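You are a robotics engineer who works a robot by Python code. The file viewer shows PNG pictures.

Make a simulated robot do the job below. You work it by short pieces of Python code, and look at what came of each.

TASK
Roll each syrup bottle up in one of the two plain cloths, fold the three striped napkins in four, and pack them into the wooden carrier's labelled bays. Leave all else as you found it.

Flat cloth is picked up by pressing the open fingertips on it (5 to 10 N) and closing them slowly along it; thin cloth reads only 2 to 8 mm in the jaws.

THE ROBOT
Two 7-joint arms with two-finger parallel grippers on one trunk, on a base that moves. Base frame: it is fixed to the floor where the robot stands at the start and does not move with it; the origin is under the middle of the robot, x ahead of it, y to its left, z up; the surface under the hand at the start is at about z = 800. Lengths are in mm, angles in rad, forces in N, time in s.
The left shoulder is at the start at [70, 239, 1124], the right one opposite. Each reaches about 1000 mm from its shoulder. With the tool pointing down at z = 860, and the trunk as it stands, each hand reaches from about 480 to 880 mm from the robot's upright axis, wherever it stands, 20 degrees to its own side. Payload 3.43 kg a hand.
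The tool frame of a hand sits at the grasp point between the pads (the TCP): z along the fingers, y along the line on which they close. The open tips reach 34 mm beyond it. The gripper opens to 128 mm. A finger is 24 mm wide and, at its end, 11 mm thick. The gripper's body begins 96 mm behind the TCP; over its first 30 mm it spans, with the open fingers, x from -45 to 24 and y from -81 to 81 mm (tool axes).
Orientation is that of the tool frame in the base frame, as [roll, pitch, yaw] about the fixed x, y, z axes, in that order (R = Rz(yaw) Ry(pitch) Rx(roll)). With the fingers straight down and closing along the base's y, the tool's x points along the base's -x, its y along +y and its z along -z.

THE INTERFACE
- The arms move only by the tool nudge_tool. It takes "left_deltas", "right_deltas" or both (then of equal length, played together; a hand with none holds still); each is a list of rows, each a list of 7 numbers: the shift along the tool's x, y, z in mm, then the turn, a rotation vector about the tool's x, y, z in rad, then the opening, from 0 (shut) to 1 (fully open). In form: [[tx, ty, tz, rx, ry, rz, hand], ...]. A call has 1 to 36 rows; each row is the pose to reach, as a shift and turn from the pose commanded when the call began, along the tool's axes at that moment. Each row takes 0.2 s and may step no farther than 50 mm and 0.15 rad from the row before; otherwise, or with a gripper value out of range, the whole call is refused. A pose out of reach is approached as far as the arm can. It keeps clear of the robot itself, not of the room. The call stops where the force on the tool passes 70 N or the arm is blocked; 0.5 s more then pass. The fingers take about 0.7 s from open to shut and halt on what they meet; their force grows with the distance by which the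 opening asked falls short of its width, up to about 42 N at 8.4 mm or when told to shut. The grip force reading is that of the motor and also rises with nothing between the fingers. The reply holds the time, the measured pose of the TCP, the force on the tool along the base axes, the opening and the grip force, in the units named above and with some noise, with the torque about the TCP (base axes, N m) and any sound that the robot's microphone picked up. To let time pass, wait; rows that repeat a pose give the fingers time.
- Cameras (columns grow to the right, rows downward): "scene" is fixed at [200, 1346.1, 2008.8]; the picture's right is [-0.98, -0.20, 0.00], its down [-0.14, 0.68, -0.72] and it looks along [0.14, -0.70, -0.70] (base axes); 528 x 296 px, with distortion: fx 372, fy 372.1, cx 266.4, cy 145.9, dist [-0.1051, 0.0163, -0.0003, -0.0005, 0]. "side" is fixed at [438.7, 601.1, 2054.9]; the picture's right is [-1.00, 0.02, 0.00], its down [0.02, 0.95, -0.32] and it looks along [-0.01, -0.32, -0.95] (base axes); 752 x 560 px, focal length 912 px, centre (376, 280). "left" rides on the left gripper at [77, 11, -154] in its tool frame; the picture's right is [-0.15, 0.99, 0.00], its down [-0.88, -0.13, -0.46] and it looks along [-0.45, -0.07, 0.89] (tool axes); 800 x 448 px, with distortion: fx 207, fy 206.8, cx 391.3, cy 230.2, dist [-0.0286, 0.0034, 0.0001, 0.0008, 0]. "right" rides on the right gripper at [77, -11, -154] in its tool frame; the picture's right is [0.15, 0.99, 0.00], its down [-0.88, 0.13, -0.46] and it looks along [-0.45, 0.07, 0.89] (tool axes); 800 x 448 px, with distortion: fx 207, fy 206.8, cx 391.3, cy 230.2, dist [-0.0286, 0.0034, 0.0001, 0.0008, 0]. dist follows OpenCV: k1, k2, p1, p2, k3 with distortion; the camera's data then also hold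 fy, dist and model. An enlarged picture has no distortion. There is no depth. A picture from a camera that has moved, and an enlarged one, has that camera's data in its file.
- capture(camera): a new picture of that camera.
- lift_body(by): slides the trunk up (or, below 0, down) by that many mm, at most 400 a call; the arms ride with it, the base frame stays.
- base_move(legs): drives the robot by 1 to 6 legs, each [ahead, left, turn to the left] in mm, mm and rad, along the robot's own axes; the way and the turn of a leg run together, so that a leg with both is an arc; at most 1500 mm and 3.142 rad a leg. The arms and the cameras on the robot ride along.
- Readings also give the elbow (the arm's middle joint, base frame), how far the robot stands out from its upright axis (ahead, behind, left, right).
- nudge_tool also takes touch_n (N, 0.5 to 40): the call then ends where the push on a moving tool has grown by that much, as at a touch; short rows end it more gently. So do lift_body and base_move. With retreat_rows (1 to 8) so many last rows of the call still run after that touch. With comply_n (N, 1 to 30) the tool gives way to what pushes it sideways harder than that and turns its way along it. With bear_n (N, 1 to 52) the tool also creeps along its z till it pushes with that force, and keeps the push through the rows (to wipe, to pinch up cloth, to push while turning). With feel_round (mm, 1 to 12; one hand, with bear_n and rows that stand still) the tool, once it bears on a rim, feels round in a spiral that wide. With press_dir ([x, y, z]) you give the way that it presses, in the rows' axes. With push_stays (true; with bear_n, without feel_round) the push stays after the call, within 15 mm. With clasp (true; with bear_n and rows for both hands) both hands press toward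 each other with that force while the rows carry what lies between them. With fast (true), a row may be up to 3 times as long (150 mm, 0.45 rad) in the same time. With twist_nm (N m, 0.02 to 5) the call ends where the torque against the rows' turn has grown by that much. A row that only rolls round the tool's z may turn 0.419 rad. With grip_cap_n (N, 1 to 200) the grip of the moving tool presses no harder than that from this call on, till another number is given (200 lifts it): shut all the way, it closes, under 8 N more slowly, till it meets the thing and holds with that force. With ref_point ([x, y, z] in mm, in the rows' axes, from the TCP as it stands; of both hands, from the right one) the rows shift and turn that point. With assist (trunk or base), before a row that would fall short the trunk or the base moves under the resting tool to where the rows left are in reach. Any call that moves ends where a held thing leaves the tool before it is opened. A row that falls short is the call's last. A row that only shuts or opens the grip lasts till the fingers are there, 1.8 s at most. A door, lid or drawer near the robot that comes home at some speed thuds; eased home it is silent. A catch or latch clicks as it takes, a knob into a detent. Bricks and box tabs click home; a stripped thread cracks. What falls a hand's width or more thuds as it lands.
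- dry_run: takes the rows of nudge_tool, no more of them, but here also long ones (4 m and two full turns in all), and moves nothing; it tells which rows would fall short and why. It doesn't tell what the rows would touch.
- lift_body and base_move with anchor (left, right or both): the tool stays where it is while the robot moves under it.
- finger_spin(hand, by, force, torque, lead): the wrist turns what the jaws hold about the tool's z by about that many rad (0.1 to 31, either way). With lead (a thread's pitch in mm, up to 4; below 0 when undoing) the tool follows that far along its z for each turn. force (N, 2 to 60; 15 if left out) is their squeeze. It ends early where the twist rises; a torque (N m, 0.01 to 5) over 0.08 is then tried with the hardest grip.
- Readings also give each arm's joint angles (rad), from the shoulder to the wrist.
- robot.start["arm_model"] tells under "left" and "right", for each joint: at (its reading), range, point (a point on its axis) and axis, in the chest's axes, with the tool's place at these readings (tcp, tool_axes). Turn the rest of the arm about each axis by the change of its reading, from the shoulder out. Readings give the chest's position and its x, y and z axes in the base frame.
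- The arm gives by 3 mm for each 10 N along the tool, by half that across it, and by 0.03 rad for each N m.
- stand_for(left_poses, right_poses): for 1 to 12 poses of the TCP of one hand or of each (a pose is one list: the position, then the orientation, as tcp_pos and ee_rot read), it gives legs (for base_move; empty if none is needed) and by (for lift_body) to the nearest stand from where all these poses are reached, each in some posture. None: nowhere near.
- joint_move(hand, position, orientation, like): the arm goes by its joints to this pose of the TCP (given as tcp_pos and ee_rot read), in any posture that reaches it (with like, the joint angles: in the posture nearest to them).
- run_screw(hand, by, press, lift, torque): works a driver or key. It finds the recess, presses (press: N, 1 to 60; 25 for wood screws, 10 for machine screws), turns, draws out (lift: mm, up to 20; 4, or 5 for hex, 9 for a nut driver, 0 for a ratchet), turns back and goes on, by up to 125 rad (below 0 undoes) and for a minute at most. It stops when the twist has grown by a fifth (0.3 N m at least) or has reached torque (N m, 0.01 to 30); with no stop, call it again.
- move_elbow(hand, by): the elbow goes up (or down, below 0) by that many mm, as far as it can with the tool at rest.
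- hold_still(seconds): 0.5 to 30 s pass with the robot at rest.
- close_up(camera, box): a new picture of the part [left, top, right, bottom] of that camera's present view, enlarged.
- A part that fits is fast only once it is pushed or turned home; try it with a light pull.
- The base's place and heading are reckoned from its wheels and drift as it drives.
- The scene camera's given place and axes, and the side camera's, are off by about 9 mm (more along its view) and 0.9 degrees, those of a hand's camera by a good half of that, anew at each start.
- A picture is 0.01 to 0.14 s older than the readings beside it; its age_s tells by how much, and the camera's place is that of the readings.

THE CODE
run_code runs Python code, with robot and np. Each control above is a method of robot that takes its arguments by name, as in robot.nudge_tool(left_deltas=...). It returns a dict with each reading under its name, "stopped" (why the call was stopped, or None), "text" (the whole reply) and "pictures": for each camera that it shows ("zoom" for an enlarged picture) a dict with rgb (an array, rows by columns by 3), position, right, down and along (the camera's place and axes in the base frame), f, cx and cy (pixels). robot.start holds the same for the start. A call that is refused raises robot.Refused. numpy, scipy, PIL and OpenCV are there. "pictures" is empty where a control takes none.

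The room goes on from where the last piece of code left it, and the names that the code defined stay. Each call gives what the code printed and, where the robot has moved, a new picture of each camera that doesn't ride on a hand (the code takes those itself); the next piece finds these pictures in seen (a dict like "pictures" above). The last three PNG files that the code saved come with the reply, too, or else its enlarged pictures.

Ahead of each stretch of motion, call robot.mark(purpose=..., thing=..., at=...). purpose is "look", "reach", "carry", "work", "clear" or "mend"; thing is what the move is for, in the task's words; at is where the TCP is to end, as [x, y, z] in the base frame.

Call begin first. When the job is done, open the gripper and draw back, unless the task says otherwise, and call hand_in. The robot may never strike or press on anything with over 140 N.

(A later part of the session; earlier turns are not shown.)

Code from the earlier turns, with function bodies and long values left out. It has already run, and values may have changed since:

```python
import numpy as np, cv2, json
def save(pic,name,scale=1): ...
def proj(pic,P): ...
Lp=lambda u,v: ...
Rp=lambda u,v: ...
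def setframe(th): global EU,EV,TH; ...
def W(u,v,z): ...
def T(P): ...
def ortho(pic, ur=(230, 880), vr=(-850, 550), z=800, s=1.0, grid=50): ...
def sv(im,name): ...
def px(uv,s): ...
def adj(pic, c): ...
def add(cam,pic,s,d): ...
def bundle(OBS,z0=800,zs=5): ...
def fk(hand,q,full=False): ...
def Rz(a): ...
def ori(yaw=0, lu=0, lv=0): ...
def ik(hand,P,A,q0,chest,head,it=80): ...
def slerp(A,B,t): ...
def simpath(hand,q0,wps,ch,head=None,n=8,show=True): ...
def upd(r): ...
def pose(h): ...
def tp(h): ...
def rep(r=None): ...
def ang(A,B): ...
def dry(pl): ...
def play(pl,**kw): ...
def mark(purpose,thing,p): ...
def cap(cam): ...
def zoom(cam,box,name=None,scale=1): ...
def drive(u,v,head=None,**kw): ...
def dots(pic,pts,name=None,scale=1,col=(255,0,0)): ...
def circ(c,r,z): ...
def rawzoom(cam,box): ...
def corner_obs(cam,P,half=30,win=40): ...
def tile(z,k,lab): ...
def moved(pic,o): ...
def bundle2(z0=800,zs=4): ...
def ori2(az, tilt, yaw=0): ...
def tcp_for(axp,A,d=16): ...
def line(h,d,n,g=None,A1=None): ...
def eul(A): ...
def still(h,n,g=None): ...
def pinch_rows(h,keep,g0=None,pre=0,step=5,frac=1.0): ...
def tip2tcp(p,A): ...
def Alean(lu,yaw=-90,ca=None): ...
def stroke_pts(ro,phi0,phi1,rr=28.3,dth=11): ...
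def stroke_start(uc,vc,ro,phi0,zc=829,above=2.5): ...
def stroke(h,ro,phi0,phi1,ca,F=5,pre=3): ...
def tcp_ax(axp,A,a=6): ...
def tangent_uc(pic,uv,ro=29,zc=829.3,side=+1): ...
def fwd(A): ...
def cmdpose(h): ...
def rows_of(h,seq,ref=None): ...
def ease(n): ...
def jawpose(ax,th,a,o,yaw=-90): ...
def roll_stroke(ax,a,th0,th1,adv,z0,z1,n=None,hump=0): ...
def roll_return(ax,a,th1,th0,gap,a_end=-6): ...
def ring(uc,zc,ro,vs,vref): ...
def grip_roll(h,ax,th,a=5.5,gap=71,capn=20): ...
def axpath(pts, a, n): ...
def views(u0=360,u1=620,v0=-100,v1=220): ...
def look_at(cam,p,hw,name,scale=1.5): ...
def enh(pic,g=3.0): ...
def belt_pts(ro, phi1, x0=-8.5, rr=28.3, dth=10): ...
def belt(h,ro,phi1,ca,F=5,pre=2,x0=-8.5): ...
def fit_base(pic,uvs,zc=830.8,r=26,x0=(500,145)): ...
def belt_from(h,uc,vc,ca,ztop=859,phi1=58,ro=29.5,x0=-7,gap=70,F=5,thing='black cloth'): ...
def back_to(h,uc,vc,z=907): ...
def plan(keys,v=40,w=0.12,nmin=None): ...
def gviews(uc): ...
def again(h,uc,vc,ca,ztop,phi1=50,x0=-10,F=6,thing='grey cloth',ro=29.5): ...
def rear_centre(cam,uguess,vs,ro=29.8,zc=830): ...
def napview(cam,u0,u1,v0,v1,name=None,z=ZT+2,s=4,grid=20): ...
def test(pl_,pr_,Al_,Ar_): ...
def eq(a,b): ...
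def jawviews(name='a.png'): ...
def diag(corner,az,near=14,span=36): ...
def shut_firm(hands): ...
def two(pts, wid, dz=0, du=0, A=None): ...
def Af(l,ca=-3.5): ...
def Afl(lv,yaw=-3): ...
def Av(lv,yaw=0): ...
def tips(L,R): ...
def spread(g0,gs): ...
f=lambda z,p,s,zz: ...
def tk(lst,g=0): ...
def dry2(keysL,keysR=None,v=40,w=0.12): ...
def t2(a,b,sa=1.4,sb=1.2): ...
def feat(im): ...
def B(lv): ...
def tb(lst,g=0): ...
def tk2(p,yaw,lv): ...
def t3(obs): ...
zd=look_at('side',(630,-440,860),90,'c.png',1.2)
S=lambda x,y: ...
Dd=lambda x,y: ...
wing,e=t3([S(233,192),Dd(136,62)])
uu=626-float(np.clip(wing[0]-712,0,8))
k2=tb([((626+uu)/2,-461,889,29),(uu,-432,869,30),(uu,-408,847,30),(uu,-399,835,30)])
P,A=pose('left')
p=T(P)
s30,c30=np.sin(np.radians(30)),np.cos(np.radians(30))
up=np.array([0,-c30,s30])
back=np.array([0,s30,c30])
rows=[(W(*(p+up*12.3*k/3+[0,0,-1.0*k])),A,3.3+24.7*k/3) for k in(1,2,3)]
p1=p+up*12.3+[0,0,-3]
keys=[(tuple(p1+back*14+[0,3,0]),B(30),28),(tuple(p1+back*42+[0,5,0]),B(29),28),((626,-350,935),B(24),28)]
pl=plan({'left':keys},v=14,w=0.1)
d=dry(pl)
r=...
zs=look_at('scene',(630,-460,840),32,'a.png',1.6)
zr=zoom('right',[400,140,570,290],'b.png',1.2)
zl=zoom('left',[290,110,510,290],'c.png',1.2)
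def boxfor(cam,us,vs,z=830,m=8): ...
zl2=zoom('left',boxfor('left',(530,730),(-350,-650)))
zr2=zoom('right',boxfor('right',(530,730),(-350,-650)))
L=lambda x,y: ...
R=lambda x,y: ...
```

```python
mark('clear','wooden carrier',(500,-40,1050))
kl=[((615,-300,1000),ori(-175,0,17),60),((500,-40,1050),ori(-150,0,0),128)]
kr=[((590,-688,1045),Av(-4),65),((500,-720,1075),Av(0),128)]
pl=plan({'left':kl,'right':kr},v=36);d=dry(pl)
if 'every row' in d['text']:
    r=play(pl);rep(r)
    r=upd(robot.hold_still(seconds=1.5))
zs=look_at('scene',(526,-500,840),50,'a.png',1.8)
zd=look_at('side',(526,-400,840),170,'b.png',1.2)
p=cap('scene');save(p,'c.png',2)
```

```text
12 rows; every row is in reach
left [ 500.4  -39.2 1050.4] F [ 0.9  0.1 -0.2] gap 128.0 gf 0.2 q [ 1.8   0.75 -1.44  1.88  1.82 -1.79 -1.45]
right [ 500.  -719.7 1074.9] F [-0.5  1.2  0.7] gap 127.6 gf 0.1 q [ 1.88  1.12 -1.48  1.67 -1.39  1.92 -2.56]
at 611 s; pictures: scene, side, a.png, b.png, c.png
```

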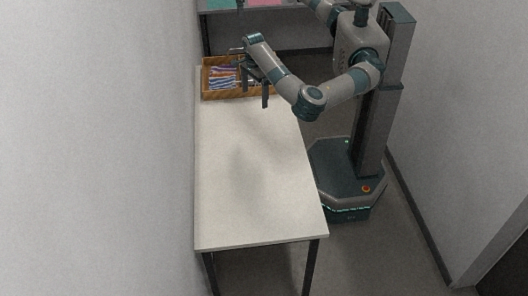

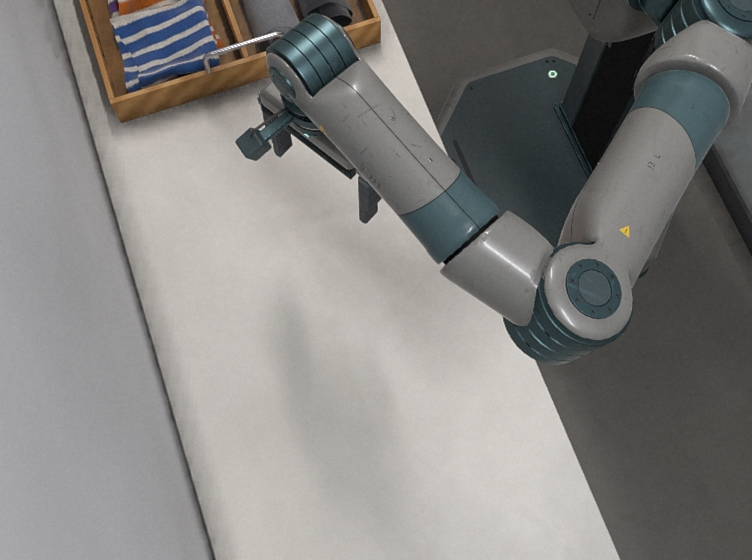

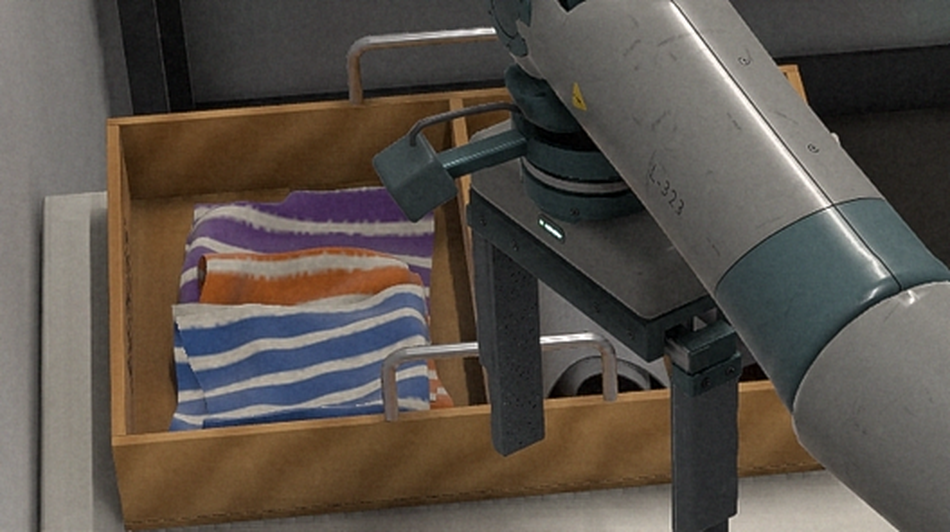

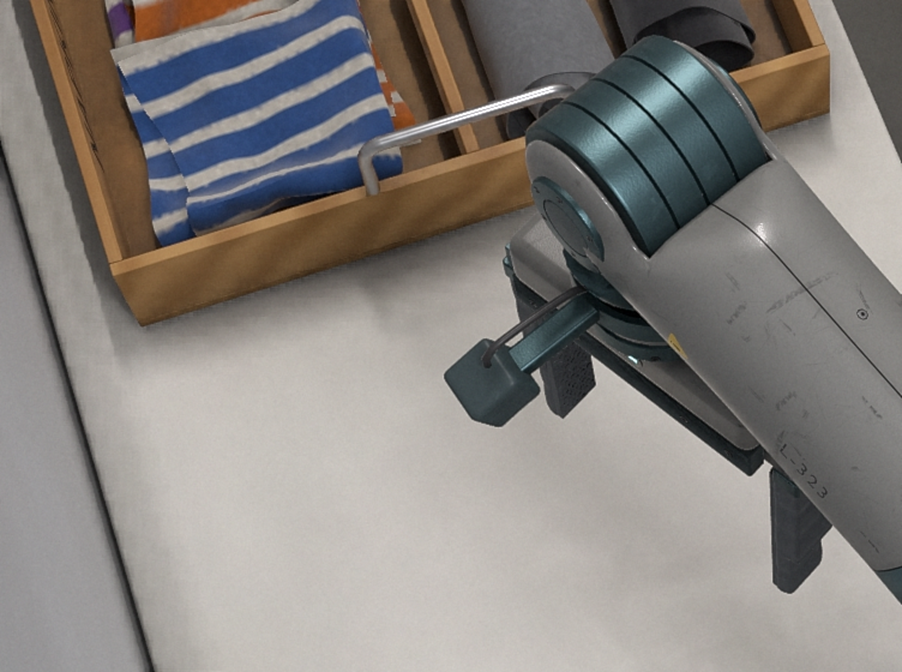

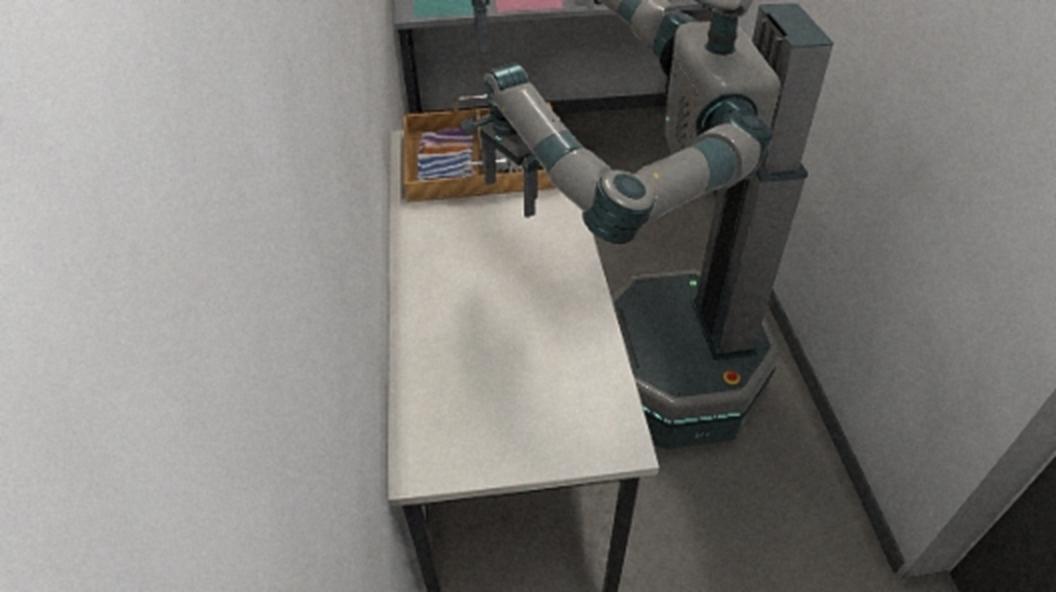

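```python
zr=zoom('right',[340,80,600,330],'a.png',1.2)
sv(ortho(zr,(300,750),(-680,-320),835,s=2,grid=50),'b.png')
s0=robot.start['pictures']['side']['rgb'].astype(np.uint8);s1=cap('side')['rgb'].astype(np.uint8)
sv(cv2.resize(np.vstack([s0[:140,50:420],s1[:140,50:420]]),None,fx=2.4,fy=2.4),'c.png')
```

```text
at 611 s; pictures: a.png, b.png, c.png
```

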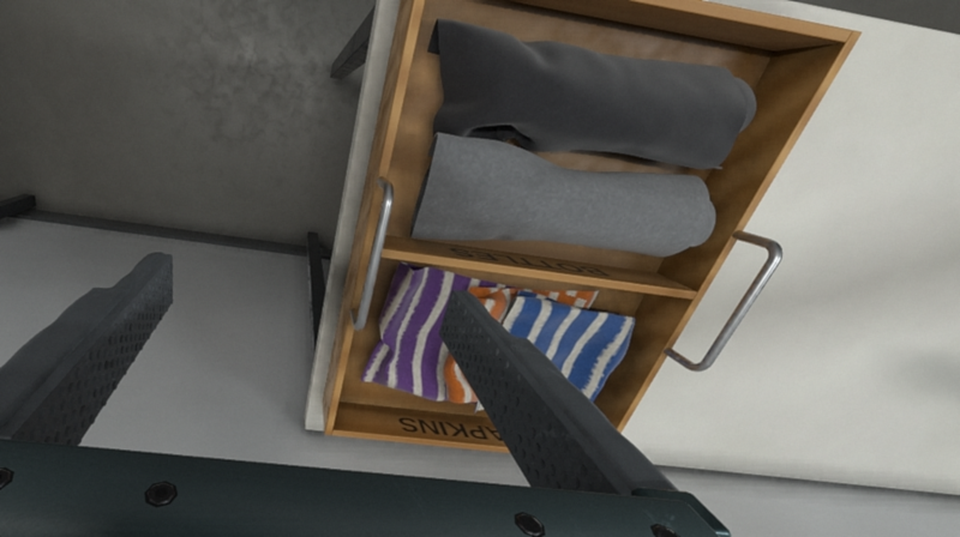

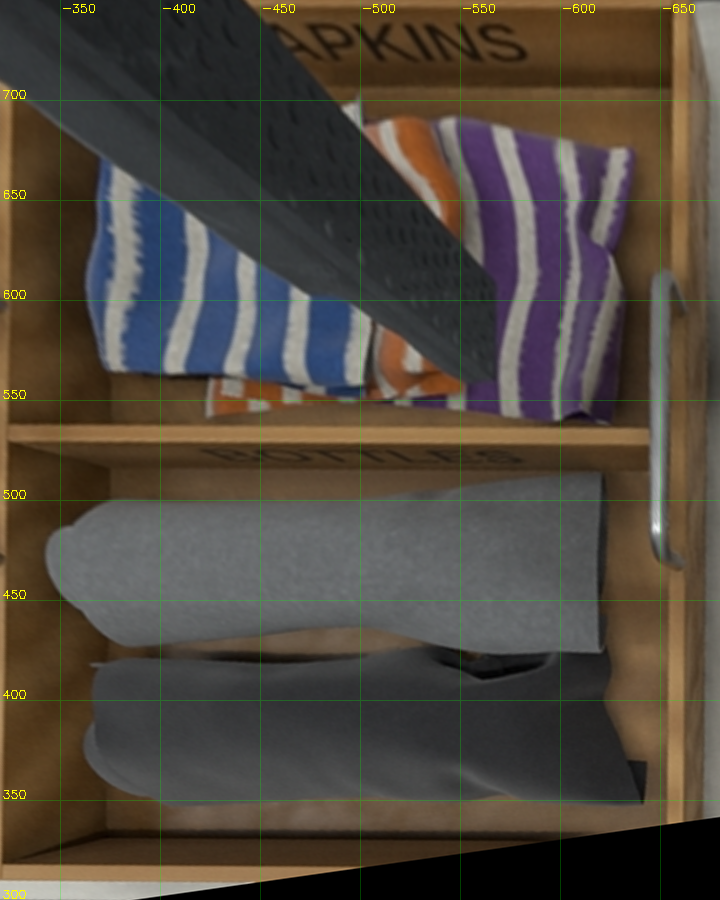

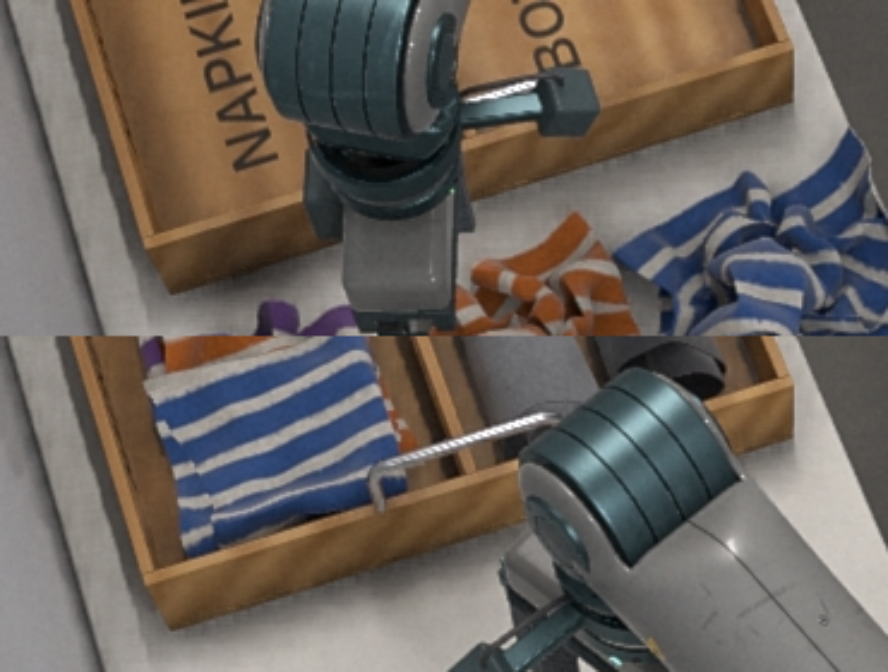

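Request:
hand_in()

```text
Handed in.
```

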